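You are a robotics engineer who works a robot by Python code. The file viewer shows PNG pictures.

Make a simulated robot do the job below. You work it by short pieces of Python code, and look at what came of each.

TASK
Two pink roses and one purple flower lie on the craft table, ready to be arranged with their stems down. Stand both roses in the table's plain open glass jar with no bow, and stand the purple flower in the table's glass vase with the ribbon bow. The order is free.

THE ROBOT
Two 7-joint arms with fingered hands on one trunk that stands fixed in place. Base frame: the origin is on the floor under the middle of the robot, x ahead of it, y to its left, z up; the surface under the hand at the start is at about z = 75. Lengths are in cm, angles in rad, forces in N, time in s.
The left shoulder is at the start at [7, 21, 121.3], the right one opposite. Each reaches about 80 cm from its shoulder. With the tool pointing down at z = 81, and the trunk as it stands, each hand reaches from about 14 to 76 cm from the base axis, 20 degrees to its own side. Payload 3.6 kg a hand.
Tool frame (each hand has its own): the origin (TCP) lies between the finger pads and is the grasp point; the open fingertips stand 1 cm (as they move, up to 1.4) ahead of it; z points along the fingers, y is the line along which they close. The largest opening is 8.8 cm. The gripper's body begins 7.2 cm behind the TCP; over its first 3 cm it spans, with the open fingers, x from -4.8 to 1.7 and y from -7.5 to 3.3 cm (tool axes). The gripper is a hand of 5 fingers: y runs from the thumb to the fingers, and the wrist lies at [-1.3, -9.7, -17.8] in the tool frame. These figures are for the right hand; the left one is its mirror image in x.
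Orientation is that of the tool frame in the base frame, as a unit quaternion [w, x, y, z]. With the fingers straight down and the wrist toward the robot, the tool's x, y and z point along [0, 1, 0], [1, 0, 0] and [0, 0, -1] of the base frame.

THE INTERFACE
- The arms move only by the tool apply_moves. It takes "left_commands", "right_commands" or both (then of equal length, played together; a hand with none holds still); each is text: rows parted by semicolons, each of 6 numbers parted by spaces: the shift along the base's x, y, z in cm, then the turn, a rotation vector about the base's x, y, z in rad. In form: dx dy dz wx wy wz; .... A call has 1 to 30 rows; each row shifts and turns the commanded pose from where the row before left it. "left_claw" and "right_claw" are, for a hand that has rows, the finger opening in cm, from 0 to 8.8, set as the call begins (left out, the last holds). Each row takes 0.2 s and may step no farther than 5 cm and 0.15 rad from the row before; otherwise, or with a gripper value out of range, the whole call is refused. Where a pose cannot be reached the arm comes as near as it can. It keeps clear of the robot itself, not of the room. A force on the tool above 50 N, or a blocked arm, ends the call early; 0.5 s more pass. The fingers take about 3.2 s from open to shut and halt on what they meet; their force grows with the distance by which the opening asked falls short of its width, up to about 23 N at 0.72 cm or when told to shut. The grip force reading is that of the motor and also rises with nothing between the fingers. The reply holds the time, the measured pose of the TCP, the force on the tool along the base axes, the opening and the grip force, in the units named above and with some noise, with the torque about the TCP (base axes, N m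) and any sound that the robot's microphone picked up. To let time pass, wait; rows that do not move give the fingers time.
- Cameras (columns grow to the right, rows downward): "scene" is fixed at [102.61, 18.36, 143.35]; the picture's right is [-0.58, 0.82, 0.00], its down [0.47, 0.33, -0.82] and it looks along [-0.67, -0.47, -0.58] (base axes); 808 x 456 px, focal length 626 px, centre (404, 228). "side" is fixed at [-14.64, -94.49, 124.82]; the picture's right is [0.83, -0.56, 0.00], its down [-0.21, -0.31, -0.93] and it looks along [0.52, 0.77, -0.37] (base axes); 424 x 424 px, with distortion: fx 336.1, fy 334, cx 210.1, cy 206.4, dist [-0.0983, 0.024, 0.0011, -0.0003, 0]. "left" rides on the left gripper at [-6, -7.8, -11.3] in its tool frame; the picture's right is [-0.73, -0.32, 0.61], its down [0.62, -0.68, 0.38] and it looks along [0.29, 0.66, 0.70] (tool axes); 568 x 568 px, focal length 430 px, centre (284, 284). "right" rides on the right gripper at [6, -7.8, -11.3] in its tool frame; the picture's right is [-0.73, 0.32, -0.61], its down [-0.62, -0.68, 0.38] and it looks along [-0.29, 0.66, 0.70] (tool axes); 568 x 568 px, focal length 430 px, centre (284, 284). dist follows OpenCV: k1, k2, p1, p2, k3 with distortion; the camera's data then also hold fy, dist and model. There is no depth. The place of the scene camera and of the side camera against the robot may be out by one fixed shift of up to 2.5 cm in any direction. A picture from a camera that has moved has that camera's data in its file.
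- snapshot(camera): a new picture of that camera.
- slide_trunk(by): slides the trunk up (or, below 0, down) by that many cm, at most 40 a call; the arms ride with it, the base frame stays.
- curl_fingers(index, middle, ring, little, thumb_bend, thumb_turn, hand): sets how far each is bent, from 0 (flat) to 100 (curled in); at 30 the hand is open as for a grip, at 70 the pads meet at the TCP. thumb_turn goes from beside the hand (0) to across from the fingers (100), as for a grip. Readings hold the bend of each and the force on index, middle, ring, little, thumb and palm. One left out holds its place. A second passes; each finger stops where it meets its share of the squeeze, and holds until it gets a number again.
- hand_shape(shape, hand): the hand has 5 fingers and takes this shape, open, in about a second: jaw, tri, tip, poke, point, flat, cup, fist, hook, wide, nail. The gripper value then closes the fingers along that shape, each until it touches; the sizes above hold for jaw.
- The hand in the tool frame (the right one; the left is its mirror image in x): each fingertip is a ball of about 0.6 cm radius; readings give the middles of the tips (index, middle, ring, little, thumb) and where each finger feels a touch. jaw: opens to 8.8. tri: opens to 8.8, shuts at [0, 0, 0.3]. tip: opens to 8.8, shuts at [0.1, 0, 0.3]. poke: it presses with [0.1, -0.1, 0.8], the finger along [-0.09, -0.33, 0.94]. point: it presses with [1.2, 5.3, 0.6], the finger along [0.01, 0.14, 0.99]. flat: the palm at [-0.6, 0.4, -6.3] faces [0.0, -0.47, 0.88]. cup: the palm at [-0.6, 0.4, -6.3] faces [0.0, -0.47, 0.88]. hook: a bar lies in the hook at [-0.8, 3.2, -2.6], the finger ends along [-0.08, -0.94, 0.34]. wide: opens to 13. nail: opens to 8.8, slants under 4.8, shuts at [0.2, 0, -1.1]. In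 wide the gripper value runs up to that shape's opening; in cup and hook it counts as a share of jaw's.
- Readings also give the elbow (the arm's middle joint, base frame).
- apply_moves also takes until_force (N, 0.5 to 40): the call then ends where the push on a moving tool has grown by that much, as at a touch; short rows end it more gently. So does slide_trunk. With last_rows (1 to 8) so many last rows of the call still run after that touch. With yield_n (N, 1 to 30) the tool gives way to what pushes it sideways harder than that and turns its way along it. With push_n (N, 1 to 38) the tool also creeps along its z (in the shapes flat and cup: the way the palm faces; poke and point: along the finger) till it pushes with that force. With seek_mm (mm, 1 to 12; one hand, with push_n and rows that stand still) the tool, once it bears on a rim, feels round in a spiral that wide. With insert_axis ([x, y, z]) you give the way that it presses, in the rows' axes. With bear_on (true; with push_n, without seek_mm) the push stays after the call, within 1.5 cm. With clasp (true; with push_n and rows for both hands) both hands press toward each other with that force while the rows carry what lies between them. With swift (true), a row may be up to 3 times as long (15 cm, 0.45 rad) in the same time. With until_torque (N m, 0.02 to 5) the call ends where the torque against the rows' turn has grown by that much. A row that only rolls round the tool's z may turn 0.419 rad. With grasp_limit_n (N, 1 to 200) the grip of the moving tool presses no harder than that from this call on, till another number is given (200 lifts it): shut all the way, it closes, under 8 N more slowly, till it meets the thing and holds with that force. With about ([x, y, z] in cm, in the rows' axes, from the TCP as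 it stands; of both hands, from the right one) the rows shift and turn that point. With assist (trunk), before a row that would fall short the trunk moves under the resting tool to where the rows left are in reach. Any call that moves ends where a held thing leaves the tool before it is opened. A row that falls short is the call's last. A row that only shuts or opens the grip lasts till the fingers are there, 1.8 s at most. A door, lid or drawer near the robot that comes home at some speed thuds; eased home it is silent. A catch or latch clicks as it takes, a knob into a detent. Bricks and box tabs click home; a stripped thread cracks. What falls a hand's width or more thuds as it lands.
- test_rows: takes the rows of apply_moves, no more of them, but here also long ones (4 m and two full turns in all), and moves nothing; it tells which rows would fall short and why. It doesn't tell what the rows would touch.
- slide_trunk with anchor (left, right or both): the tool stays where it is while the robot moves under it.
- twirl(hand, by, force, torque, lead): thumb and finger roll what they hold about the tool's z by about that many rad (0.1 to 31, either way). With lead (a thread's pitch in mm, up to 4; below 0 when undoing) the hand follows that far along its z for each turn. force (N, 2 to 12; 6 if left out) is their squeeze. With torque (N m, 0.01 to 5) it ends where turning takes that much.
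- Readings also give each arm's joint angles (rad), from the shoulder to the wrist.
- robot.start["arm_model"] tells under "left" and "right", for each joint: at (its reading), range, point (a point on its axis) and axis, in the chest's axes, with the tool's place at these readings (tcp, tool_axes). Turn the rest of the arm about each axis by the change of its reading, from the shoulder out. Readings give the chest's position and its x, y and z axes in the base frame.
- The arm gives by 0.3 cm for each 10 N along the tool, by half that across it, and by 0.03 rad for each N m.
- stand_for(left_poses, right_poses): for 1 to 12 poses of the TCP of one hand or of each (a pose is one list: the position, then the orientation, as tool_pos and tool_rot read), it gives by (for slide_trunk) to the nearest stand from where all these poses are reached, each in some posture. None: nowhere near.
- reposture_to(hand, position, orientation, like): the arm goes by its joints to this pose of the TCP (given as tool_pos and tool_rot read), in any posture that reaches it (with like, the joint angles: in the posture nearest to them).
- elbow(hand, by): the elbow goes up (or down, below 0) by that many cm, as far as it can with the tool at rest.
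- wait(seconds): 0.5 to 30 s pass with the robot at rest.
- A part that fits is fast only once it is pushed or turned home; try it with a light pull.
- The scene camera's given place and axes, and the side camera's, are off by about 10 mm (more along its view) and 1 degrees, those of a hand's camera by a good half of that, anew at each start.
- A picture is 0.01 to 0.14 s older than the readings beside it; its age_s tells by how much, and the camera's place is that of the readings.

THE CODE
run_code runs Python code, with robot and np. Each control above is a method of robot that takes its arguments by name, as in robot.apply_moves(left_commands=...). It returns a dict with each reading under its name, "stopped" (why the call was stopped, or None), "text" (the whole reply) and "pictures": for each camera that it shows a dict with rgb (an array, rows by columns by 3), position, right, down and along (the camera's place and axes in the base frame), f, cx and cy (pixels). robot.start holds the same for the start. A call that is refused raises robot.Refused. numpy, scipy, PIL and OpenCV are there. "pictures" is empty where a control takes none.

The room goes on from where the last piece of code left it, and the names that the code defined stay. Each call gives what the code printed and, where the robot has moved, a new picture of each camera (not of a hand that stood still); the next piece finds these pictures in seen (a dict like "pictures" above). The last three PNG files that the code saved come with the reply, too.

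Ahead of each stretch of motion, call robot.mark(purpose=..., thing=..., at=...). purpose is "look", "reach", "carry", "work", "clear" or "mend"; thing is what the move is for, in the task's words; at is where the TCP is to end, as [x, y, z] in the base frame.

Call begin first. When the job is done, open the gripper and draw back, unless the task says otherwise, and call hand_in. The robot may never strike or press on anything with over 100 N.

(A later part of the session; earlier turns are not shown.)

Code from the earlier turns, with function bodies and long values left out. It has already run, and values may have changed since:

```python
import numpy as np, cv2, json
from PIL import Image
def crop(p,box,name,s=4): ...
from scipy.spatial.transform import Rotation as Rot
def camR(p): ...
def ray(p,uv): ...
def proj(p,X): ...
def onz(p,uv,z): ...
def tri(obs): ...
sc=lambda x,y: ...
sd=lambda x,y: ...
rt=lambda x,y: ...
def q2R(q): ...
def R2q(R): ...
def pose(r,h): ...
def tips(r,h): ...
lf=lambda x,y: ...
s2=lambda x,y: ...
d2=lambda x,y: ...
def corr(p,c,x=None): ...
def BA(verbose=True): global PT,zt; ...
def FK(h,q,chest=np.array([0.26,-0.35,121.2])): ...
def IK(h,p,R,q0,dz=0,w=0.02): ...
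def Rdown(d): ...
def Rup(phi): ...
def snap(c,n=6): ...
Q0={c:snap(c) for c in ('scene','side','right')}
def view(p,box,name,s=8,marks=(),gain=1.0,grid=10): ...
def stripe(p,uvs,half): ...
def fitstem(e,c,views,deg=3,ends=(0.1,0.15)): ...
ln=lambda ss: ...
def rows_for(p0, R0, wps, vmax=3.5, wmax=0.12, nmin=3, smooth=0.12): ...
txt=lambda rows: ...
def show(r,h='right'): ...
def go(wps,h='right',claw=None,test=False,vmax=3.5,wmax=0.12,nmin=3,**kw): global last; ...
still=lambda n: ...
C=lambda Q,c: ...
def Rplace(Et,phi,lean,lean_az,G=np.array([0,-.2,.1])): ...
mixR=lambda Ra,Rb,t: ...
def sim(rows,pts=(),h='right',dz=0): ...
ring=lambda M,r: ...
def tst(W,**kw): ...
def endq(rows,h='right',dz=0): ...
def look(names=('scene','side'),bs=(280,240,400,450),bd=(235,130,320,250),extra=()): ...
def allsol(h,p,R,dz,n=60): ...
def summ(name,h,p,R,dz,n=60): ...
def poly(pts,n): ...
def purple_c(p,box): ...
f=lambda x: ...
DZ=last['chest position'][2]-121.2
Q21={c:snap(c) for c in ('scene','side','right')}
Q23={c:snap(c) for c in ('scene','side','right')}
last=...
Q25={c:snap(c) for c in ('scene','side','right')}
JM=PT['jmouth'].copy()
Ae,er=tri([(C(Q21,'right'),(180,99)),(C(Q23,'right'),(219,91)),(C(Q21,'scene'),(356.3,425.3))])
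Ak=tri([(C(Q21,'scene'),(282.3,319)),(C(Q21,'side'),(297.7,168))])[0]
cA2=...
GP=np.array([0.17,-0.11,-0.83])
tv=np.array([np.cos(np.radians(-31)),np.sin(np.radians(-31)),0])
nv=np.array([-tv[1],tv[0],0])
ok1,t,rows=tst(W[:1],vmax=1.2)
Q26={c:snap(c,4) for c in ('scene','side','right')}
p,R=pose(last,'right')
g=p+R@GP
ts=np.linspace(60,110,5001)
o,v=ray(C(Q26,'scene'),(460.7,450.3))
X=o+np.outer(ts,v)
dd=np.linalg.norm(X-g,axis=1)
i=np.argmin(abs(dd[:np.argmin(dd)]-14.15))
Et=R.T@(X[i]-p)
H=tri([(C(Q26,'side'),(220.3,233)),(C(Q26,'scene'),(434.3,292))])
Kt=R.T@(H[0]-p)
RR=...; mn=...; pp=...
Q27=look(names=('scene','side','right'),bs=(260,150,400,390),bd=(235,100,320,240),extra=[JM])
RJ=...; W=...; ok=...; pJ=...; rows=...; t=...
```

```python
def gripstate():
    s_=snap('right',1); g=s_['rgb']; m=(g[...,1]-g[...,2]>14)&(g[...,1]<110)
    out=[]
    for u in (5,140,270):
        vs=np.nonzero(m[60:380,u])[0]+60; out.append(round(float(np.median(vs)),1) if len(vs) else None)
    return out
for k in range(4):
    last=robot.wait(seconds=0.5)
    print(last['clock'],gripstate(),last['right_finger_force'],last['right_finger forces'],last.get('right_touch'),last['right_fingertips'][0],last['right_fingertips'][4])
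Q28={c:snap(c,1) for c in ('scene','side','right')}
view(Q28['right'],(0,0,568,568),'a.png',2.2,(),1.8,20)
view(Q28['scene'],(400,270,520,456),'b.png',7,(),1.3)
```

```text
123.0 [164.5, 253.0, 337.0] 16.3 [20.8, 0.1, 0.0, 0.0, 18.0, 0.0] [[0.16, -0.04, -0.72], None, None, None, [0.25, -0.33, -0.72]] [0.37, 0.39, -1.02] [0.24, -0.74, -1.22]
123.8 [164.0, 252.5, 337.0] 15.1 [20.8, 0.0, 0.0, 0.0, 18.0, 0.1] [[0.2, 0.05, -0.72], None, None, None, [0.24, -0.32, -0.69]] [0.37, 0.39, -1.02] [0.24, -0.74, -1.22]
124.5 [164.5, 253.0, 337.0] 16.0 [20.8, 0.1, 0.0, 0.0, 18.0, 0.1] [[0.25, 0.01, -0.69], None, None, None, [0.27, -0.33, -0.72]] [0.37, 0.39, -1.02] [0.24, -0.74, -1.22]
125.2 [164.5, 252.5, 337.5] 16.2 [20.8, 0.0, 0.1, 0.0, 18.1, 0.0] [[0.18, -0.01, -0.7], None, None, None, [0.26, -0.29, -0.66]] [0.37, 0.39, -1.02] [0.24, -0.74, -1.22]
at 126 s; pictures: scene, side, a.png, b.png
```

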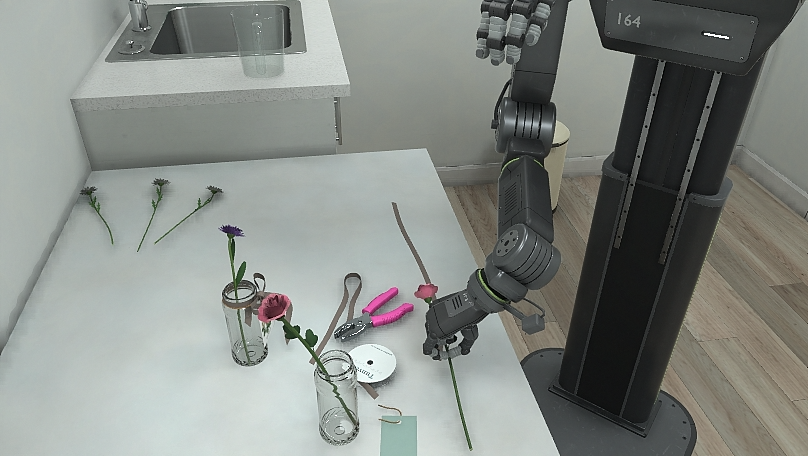

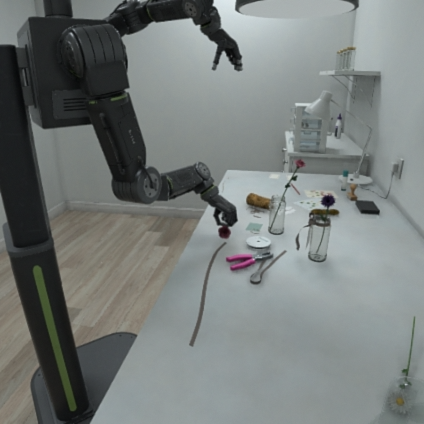

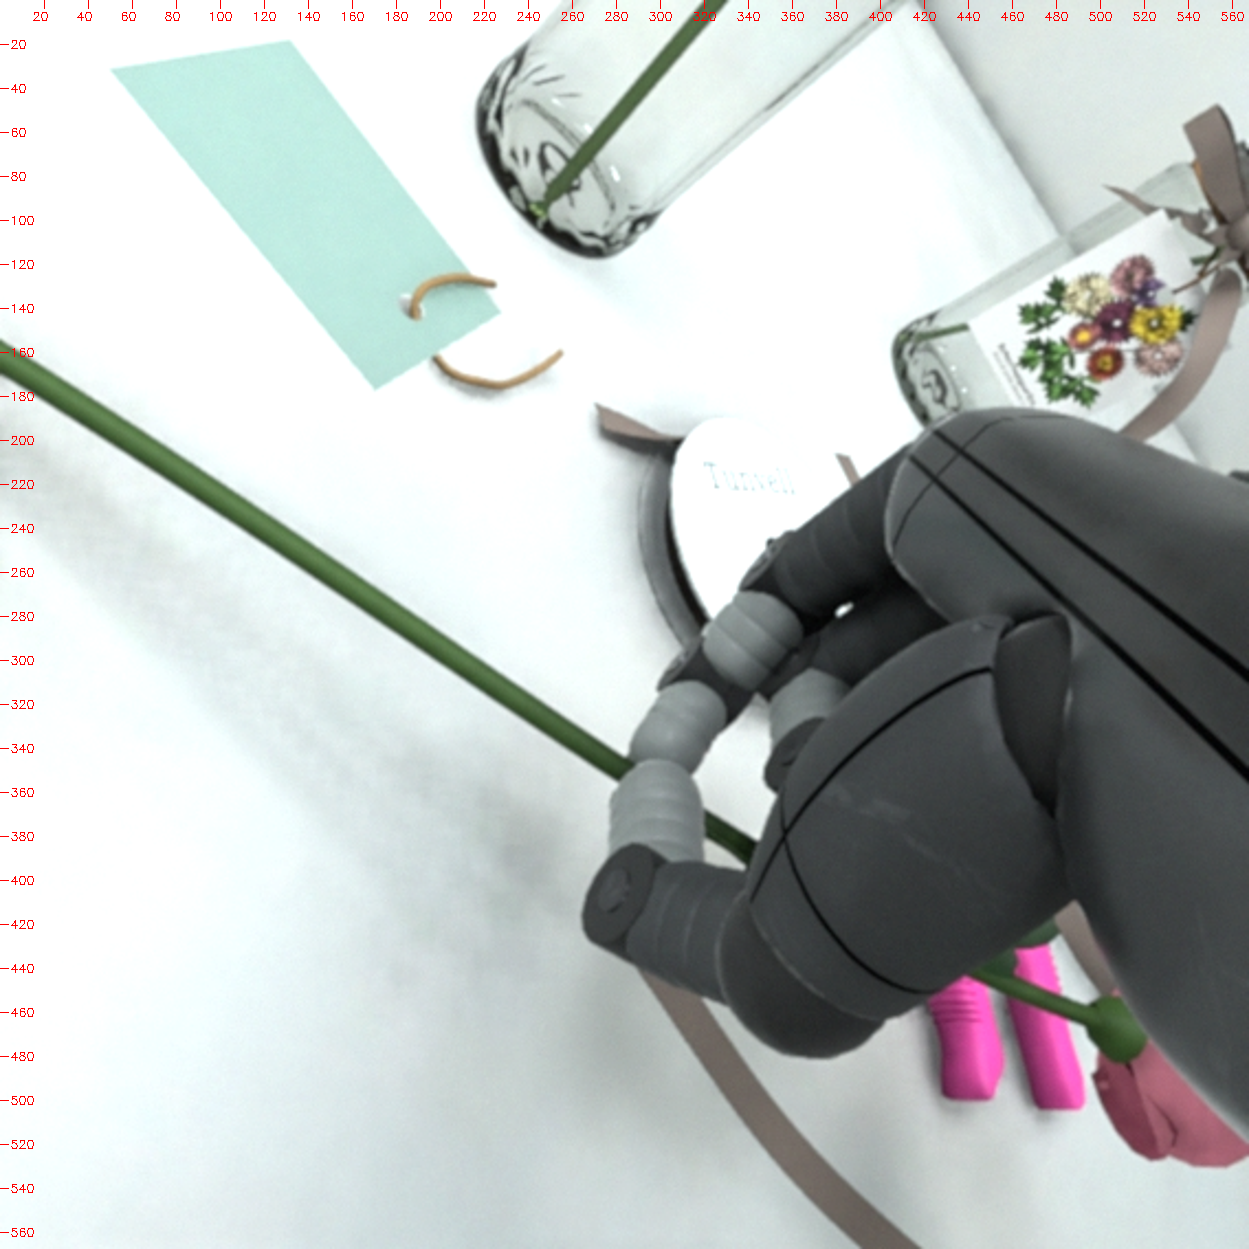

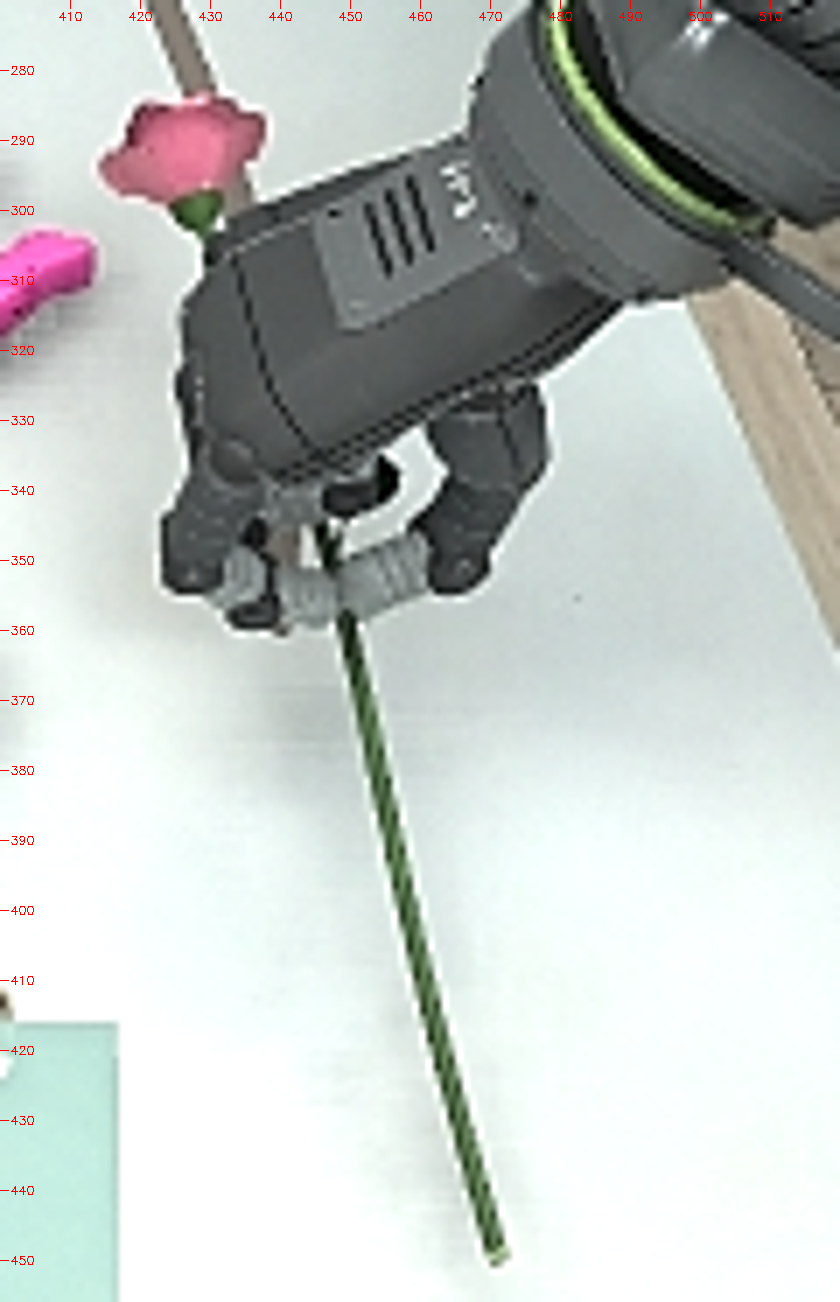

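```python
p,R=pose(last,'right'); GP=np.array([0.22,-0.16,-0.71]); g=p+R@GP
o,v=ray(C(Q28,'scene'),(471.2,449.5)); X=o+np.outer(ts,v); dd=np.linalg.norm(X-g,axis=1)
i=np.argmin(abs(dd[:np.argmin(dd)]-14.15)); Et=R.T@(X[i]-p); print(X[i],Et,proj(C(Q28,'right'),g+(X[i]-g)*0.7))
H=tri([(C(Q28,'side'),(224.3,233)),(C(Q28,'scene'),(426,292))]); Kt=R.T@(H[0]-p); print(H,Kt)
done=False
for phi in (-20,-15,-10):
    RJ=Rplace(Et,phi,4,0,GP); pJ=JM-0.5*tv+1.1*nv+[0,0,2.5]-RJ@Et
    W=[(p+[0.8,-1.0,6.5],mixR(R,RJ,.15)),(p+[4,-3.5,19.5],mixR(R,RJ,.63)),(pJ+[-6,1.5,0.3],mixR(R,RJ,.9)),(pJ+[-1.5,0.5,0.3],RJ)]
    ok,t,rows=tst(W,vmax=3,wmax=0.1); print(phi,len(rows),t,endq(rows,dz=DZ)[0])
    if ok: break
pp,RR=p.copy(),R.copy(); mn=99
for r in rows:
    pp=pp+r[:3]; RR=Rot.from_rotvec(r[3:]).as_matrix()@RR; e_=pp+RR@Et; print(np.round(e_,1).tolist(),end=' ')
    if e_[2]<89.0: mn=min(mn,np.linalg.norm((e_-JM)[:2]))
print(mn,gripstate())
if ok and mn>6 and abs(gripstate()[0]-164.5)<6:
    robot.mark(purpose='carry',thing='pink rose',at=[float(v) for v in pJ-[0,0,14.6]])
    go(W,vmax=3,wmax=0.1); print(gripstate())
Q29=look(names=('scene','side','right'),bs=(260,150,400,390),bd=(235,100,320,240),extra=[JM]); print(gripstate())
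```

```text
[56.   -3.02 75.54] [14.16 -0.24  1.73] [ 29.88 191.22]
(array([ 39.53, -21.27,  82.29]), array([0.01, 0.01])) [-10.96   1.1   -2.41]
-20 25 every row is in reach [ 1.32  0.8  -1.93  1.74  2.61  0.75 -2.5 ]
[55.8, -2.9, 76.0] [55.5, -2.8, 76.9] [55.0, -2.7, 78.3] [54.5, -2.7, 79.5] [53.9, -2.7, 80.4] [53.4, -2.8, 81.0] [52.9, -3.0, 81.6] [52.5, -3.3, 82.1] [52.0, -3.7, 82.6] [51.6, -4.2, 83.2] [51.1, -4.8, 83.7] [50.8, -5.5, 84.3] [50.4, -6.3, 84.9] [50.2, -7.1, 85.5] [50.0, -8.0, 86.1] [50.4, -8.9, 86.7] [51.4, -9.7, 87.4] [52.5, -10.7, 88.1] [53.7, -11.6, 88.8] [55.0, -12.6, 89.6] [56.4, -13.6, 90.4] [58.0, -14.8, 90.9] [59.9, -16.2, 90.9] [61.3, -17.1, 90.9] [62.0, -17.6, 90.8] 12.350000194933385 [164.5, 253.0, 337.5]
stopped: None | t 136.3
   tool_pos [63.73, -17.46, 104.99]
   tool_rot [0.607, 0.133, 0.775, -0.116]
   wrist_force [-0.1, 0.5, -0.2]
   grip_width 0.0
   finger_force 16.5
   finger forces [19.9, 0.0, 0.0, 0.0, 15.8, 0.0]
   fingertips [[0.31, 0.26, -0.93], [-0.72, -0.26, -5.01], [-2.19, -0.32, -5.45], [-3.06, -0.39, -5.94], [0.16, -0.7, -1.14]]
   joint angles [0.923, 0.831, -1.393, 1.758, 2.693, 0.623, -2.915]
   elbow [25.38, -41.83, 118.56]
   chest [0.42, -0.06, 131.69]
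  > right_touch: [[0.2, 0.04, -0.72], -, -, -, [0.17, -0.31, -0.79]]
  > right joints allow a turn about the tool's z of: [2.967, -0.175]
[275.5, 264.5, None]
[[ 61.99 -17.35  90.83]
 [ 64.41 -16.33 116.19]
 [ 63.38 -19.32  88.04]]
[277.5, 263.0, 344.0]
at 139 s; pictures: scene, right, side, a.png, b.png
```

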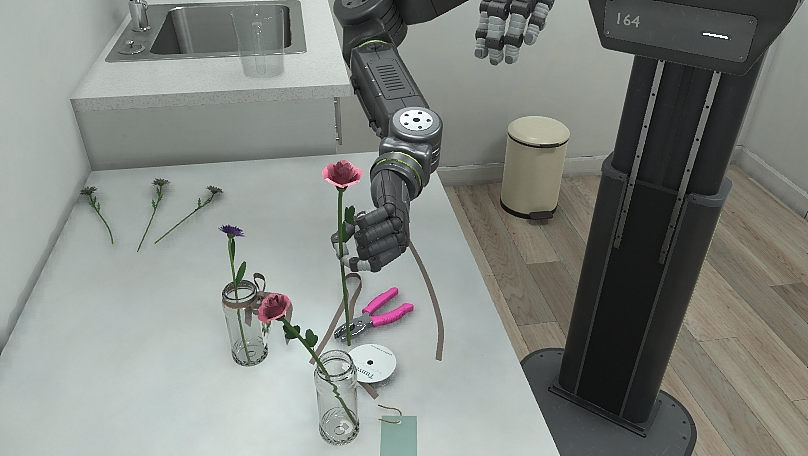

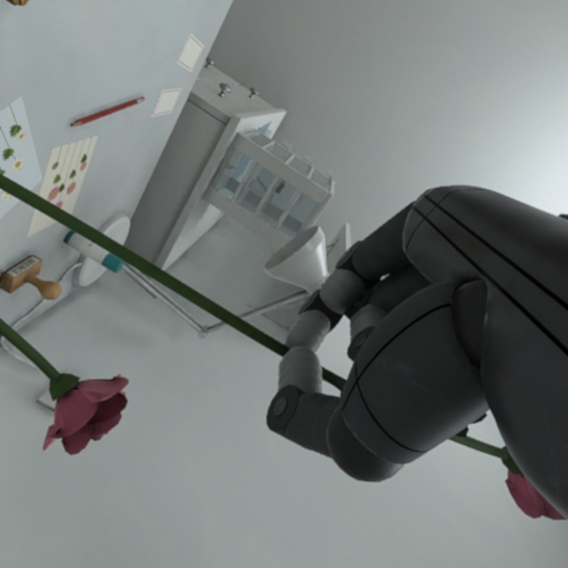

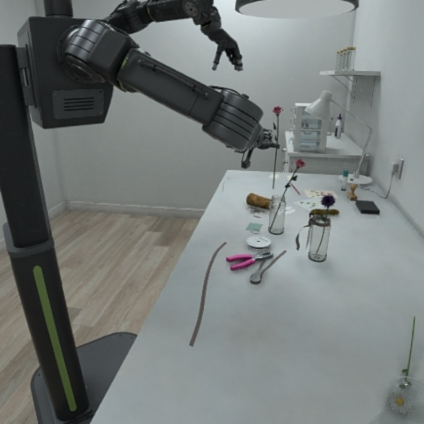

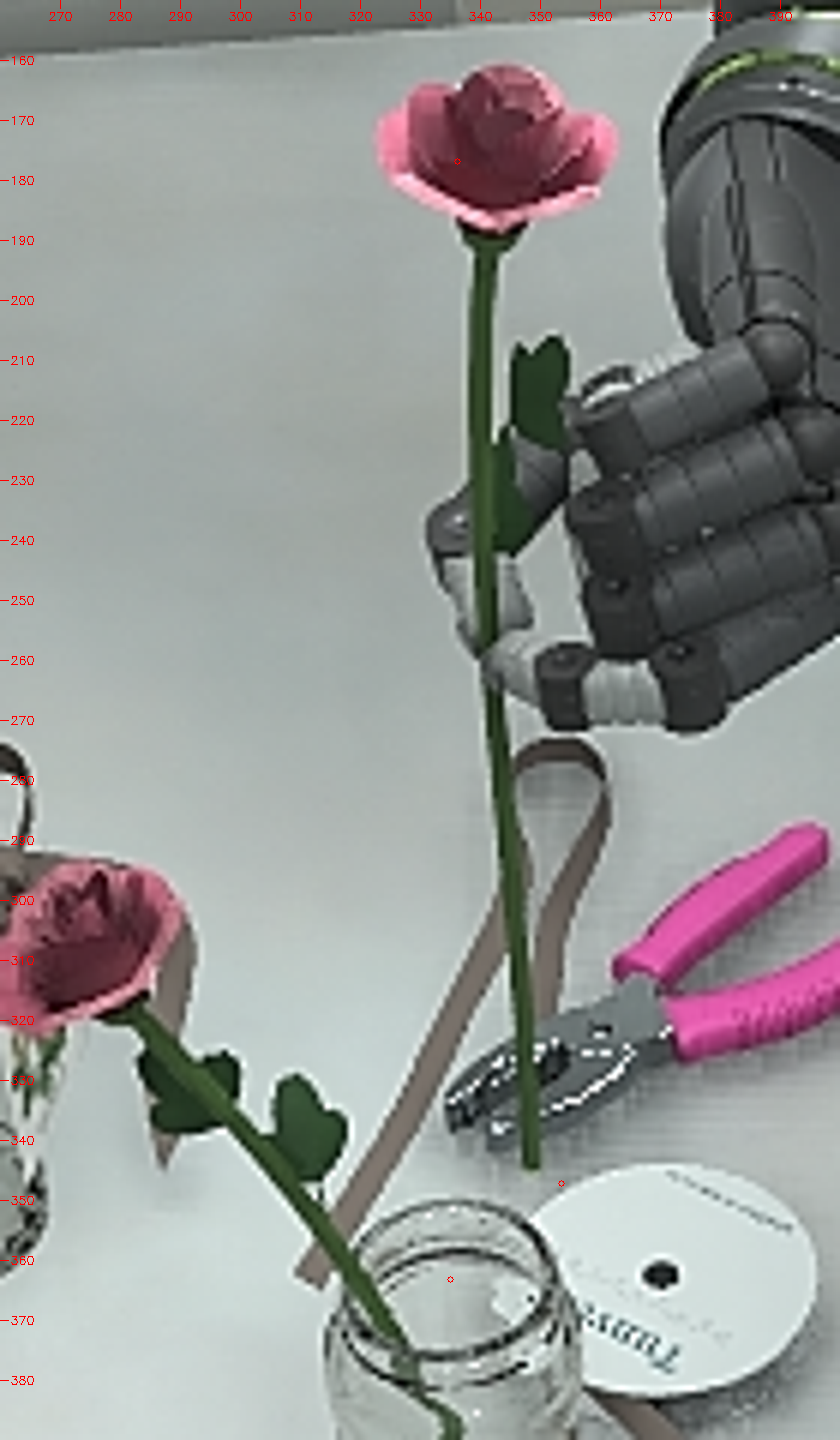

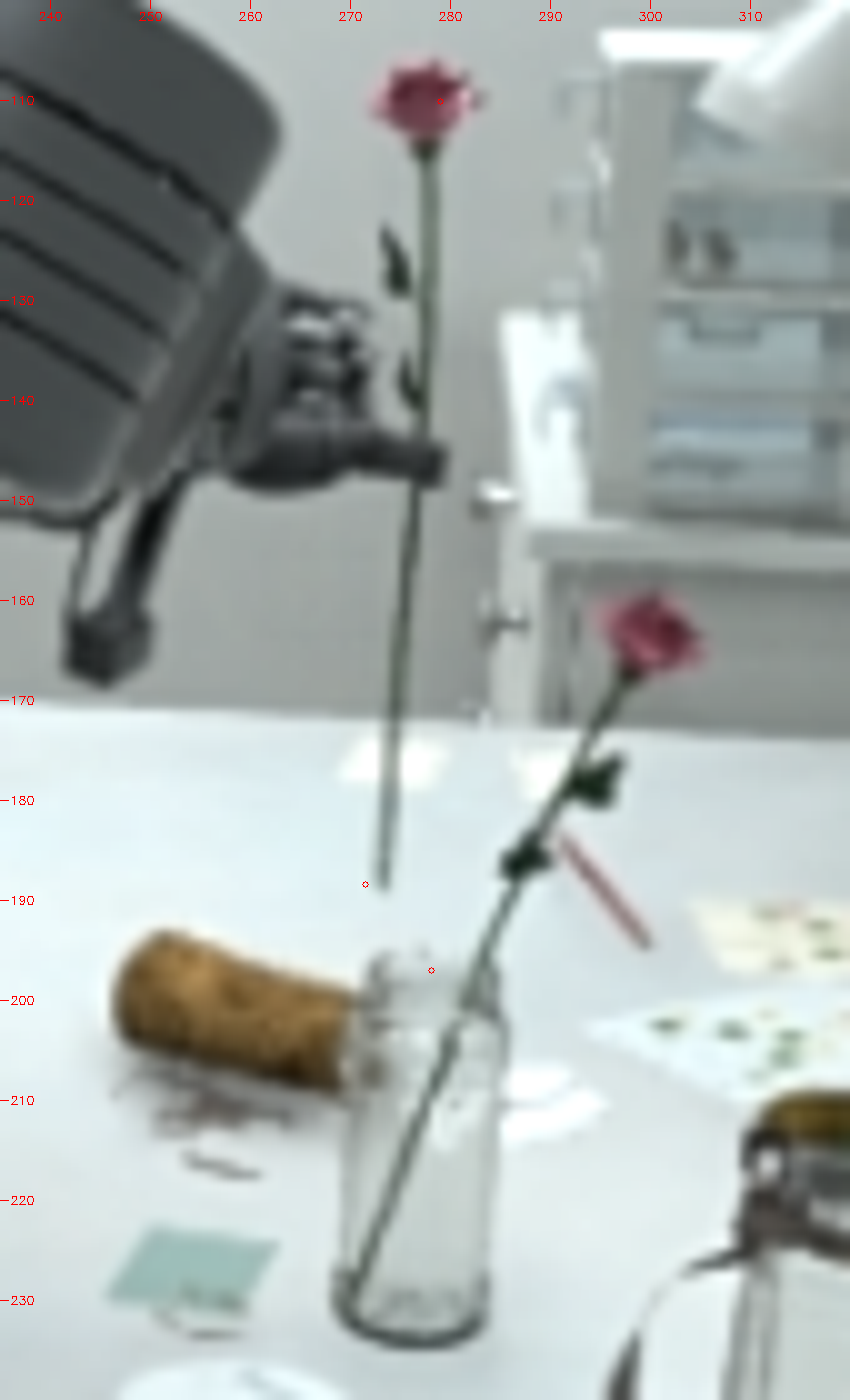

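```python
p,R=pose(last,'right')
def stemv():
    w=stripe(snap('right',1),poly([(20,194),(60,218),(170,283),(255,335)],6),14); return np.polyval(np.polyfit(w[:,0],w[:,1],1),20)
w=stripe(Q29['right'],poly([(20,194),(60,218),(170,283),(255,335)],6),14); v0=np.polyval(np.polyfit(w[:,0],w[:,1],1),20)
E,er=tri([(C(Q29,'scene'),(348.4,344.3)),(C(Q29,'side'),(273.4,189))]); print(E,er,np.linalg.norm(p+R@GP-E))
M,er=tri([(C(Q29,'scene'),(335.2,363.1)),(C(Q29,'side'),(278.2,196.8))]); print(M,er)
Et=R.T@(E-p); print(Et)
Rn=Rplace(Et,-20,4,-20,GP)
Ein=M-0.45*tv+1.05*nv+[0,0,1.6]; Efin=M-0.85*tv+1.1*nv; Efin[2]=75.85
W=[(Ein-Rn@Et,Rn),(Efin-Rn@Et,Rn)]
ok,t,rows=tst(W,vmax=1.2,wmax=0.05); print(len(rows),t)
pp,RR=p.copy(),R.copy(); worst=0
for r in rows:
    pp=pp+r[:3]; RR=Rot.from_rotvec(r[3:]).as_matrix()@RR; e_=pp+RR@Et; g_=pp+RR@GP
    if e_[2]<88.8:
        x=e_+(g_-e_)*(88-e_[2])/(g_[2]-e_[2]); worst=max(worst,np.linalg.norm((x-M)[:2]))
v1=stemv(); print('worst',worst,g_,v0,v1)
if ok and worst<1.35 and abs(v1-v0)<3:
    robot.mark(purpose='carry',thing='pink rose',at=[float(v) for v in W[-1][0]])
    go(W,vmax=1.2,wmax=0.05)
Q30=look(names=('scene','side','right'),bs=(250,260,400,456),bd=(235,140,320,245),extra=[M])
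```

```text
[ 62.01 -18.18  90.86] [0.03 0.03] 14.139811104874912
[ 63.42 -19.27  88.12] [0.01 0.01]
[14.07 -1.01  2.02]
16 every row is in reach
worst 1.2622147767148424 [ 64.18 -18.22  89.96] 191.78881299033458 191.71947514493067
stopped: None | t 146.5
   tool_pos [64.72, -18.42, 89.86]
   tool_rot [0.601, 0.158, 0.779, -0.084]
   wrist_force [-0.9, 0.2, 0.2]
   grip_width 0.0
   finger_force 16.3
   finger forces [21.1, 0.1, 0.1, 0.1, 16.3, 0.0]
   fingertips [[0.31, 0.26, -0.93], [-0.72, -0.26, -5.01], [-2.19, -0.32, -5.45], [-3.06, -0.39, -5.94], [0.19, -0.68, -1.2]]
   joint angles [0.668, 0.583, -1.309, 1.197, 1.815, 0.469, -2.115]
   elbow [24.63, -35.52, 110.93]
   chest [0.42, -0.05, 131.7]
  > right_touch: [[0.18, -0.02, -0.69], -, -, -, [0.19, -0.33, -0.87]]
  > right joints allow a turn about the tool's z of: [1.222, -0.524]
[[ 63.   -17.97  75.72]
 [ 65.4  -18.21 101.12]
 [ 63.42 -19.27  88.12]]
at 149 s; pictures: scene, right, side, a.png, b.png
```

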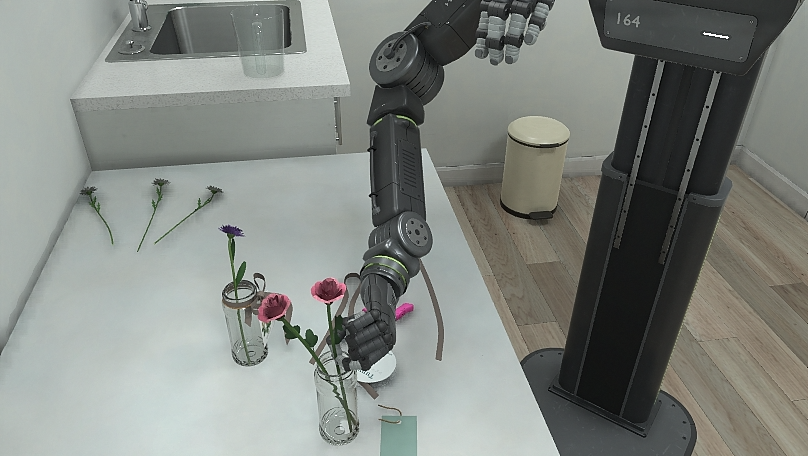

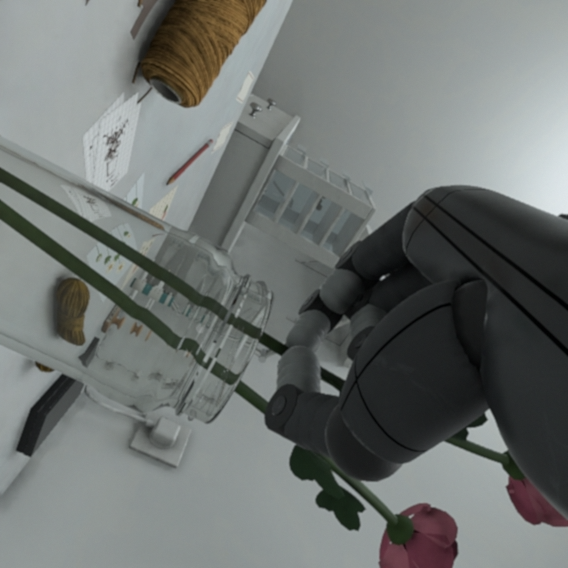

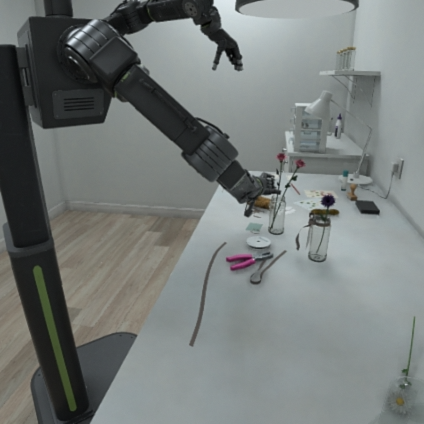

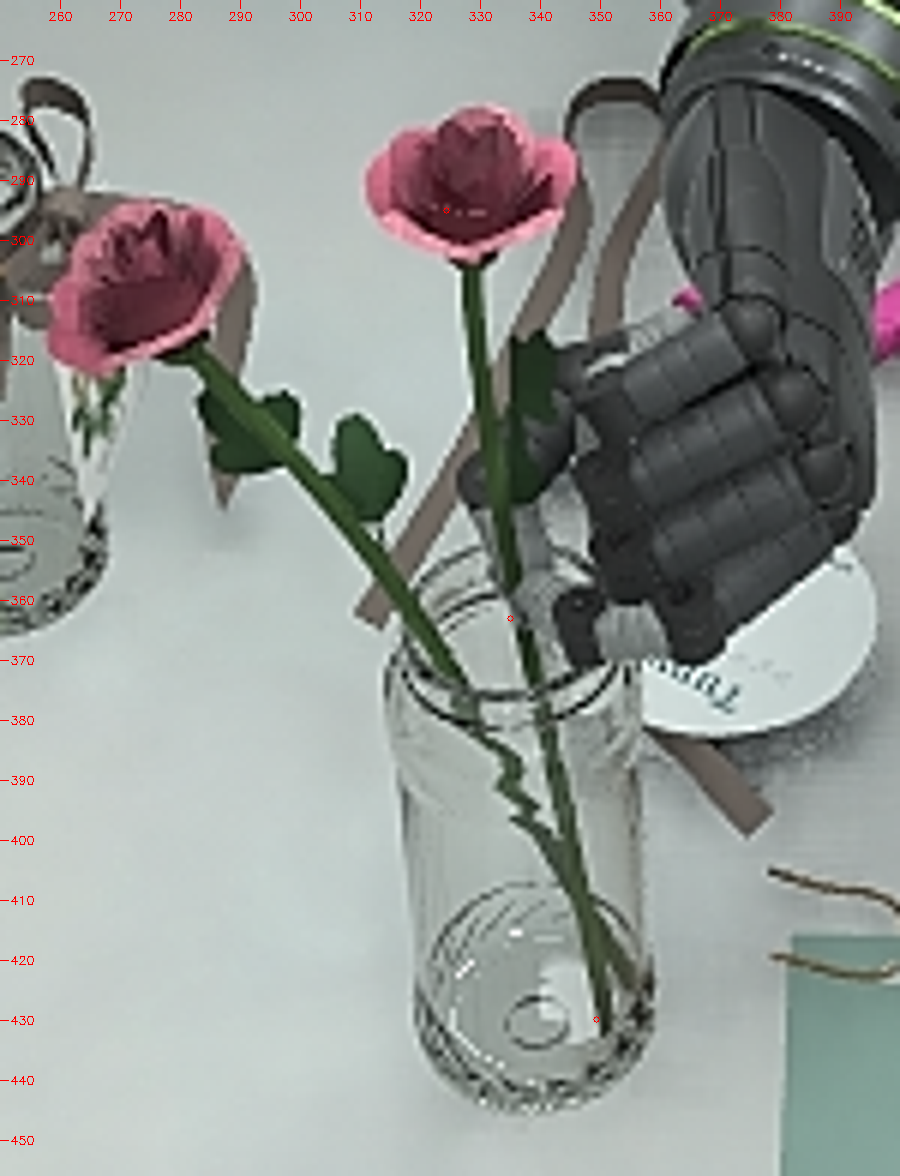

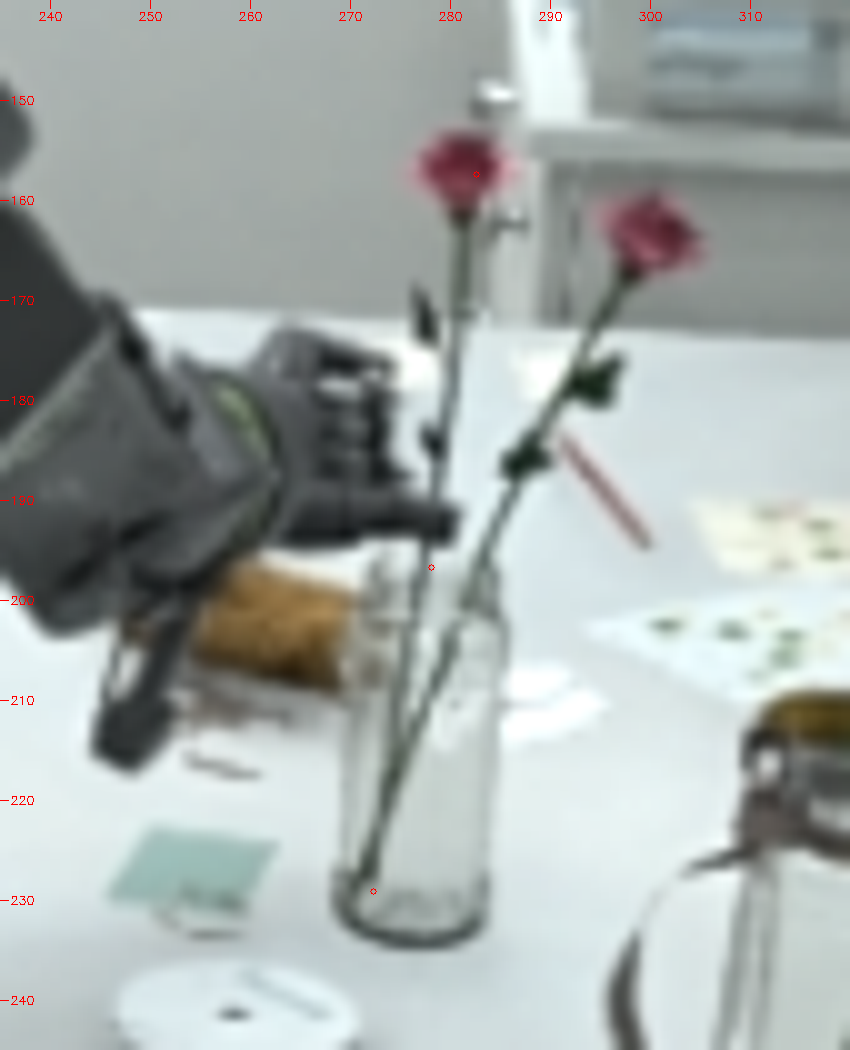

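```python
p,R=pose(last,'right')
robot.mark(purpose='clear',thing='pink rose',at=[46,-19,100])
last=robot.apply_moves(right_commands=still(1),right_claw=3.6); show(last)
Q31=look(names=('scene','side','right'),bs=(250,260,400,456),bd=(235,140,320,245),extra=[M])
```

```text
stopped: None | t 150.5
   tool_pos [64.73, -18.43, 89.87]
   tool_rot [0.601, 0.158, 0.779, -0.084]
   wrist_force [-0.5, -0.4, -0.1]
   grip_width 3.52
   finger_force 0.1
   finger forces [0.1, 0.0, 0.0, 0.0, 0.0, 0.0]
   fingertips [[0.04, 2.41, -0.93], [-0.69, -0.35, -3.95], [-2.1, -0.61, -4.8], [-3.07, -0.69, -5.36], [0.16, -2.44, -1.14]]
   joint angles [0.668, 0.585, -1.309, 1.197, 1.817, 0.468, -2.115]
   elbow [24.63, -35.52, 110.93]
   chest [0.42, -0.05, 131.7]
  > right joints allow a turn about the tool's z of: [1.222, -0.524]
[[ 63.01 -17.98  75.73]
 [ 65.41 -18.22 101.13]
 [ 63.42 -19.27  88.12]]
at 153 s; pictures: scene, right, side, a.png, b.png
```

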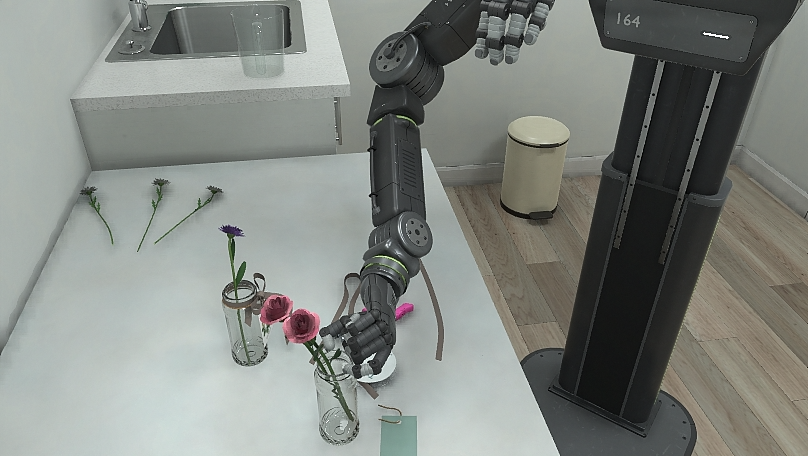

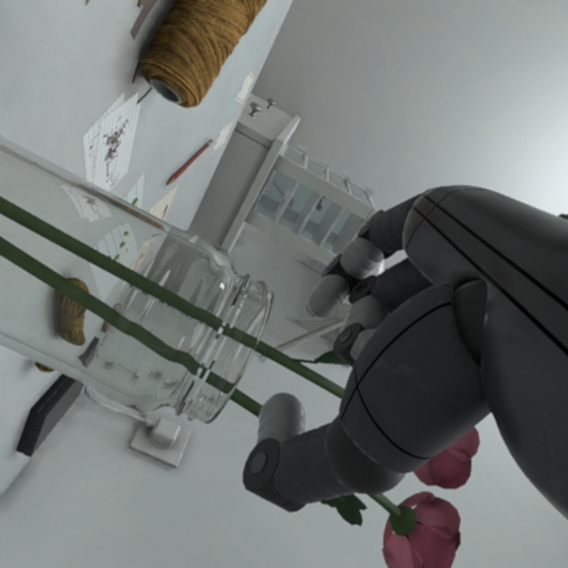

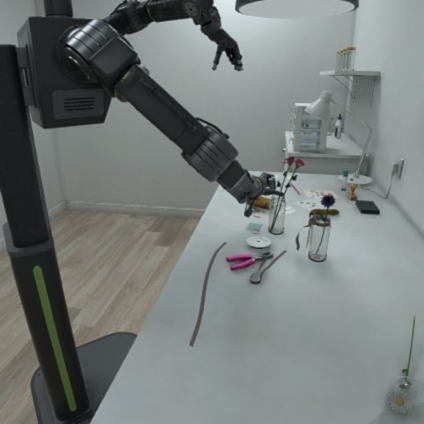

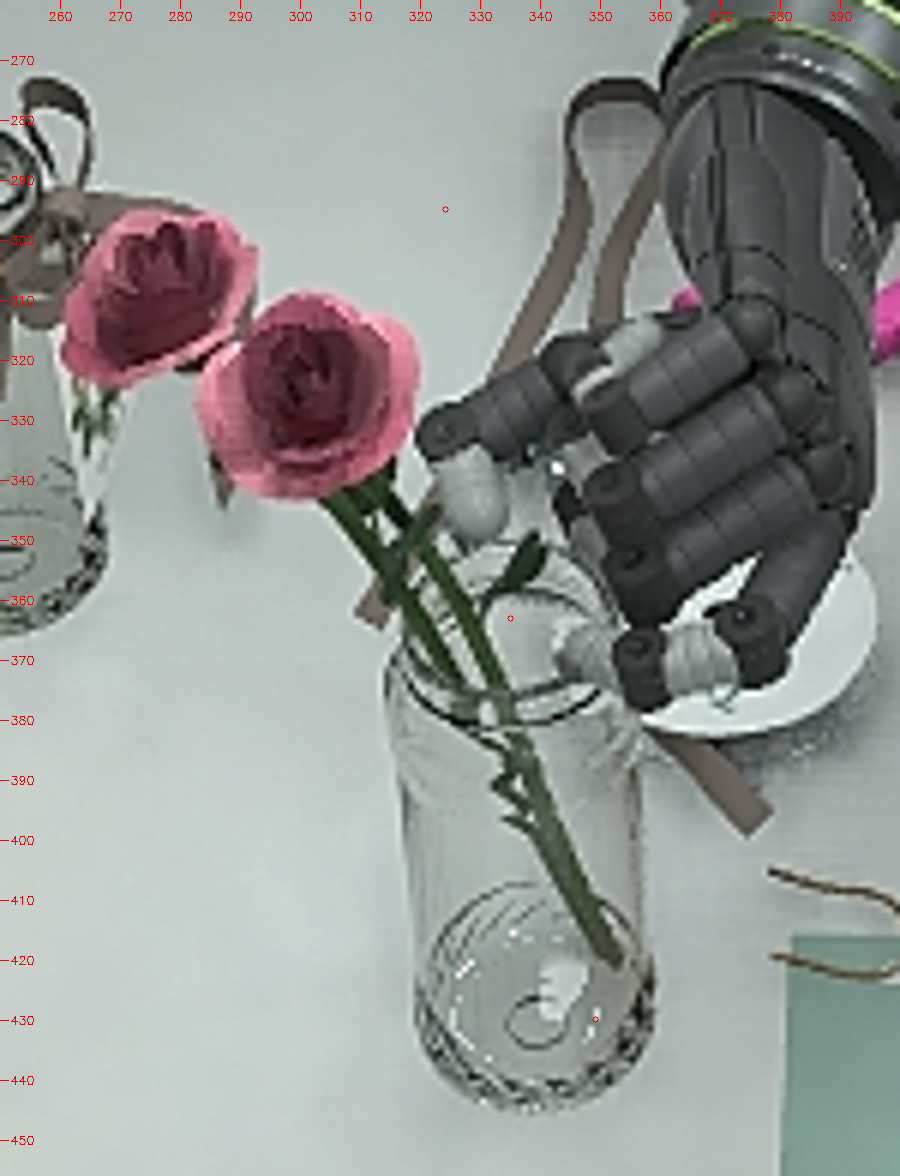

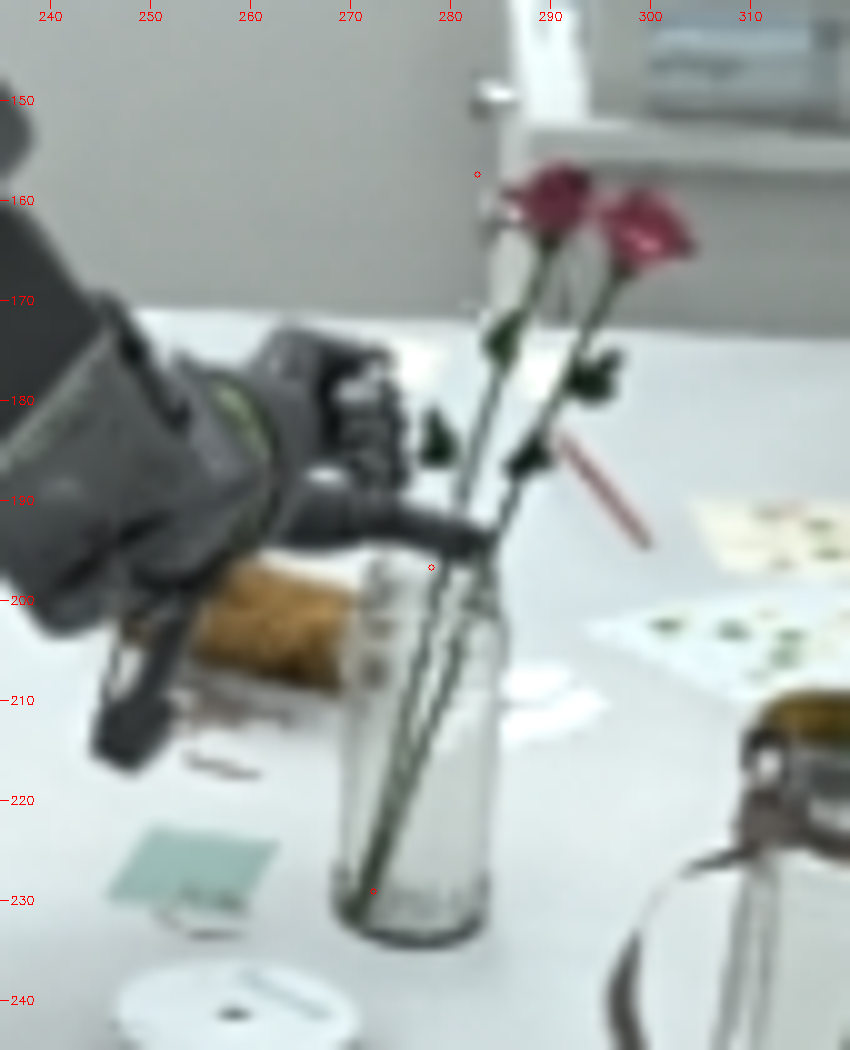

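```python
p,R=pose(last,'right')
W=[(p-R[:,2]*8,R),(np.array([47,-16,99.]),R)]
ok,t,rows=tst(W,vmax=2.8); print(t)
if not ok:
    W=[(p-R[:,2]*8,R),(np.array([49,-20,96.]),R)]; ok,t,rows=tst(W,vmax=2.8); print(t)
assert ok
robot.mark(purpose='clear',thing='pink rose',at=[float(v) for v in W[-1][0]])
go(W,vmax=2.8,claw=8.8)
Qa={c:snap(c,3) for c in ('scene','side')}
last=robot.wait(seconds=3)
Qb={c:snap(c,3) for c in ('scene','side')}
for c in Qa: print(c,(np.abs(Qa[c]['rgb']-Qb[c]['rgb']).max(2)>40).sum())
view(Qb['scene'],(190,190,480,456),'a.png',4,(),1.05,20)
view(Qb['side'],(170,140,360,360),'b.png',5,(),1.3,20)
Image.fromarray(np.clip(np.abs(Qb['scene']['rgb']-Q0['scene']['rgb'])*3,0,255).astype('uint8')).resize((1616,912)).save('c.png')
for uv0,uv1 in (((428,361),(439,360)),((395.5,202.3),(393.5,202.5))): print(onz(C(Q0,'scene'),uv0,75.05),onz(C(Qb,'scene'),uv1,75.05))
```

```text
every row is in reach
stopped: None | t 158.7
   tool_pos [47.11, -16.06, 99.22]
   tool_rot [0.601, 0.158, 0.779, -0.084]
   wrist_force [0.4, -0.7, -0.4]
   grip_width 8.27
   finger_force 0.1
   finger forces [0.0, 0.0, 0.0, 0.0, 0.0, 0.1]
   fingertips [[-0.02, 4.87, 0.24], [-0.69, -0.35, -3.95], [-2.05, -0.63, -4.63], [-3.12, -0.69, -5.17], [-0.11, -5.0, 0.16]]
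   joint angles [0.464, 0.967, -1.349, 2.128, 2.251, 0.876, -2.738]
   elbow [16.25, -44.74, 114.29]
   chest [0.33, -0.05, 131.69]
  > right joints allow a turn about the tool's z of: [2.618, -0.175]
scene 398
side 0
[ 45.71 -16.57  75.05] [ 44.55 -15.3   75.05]
[ 11.3  -47.46  75.05] [ 11.62 -47.76  75.05]
at 163 s; pictures: scene, right, side, a.png, b.png, c.png
```

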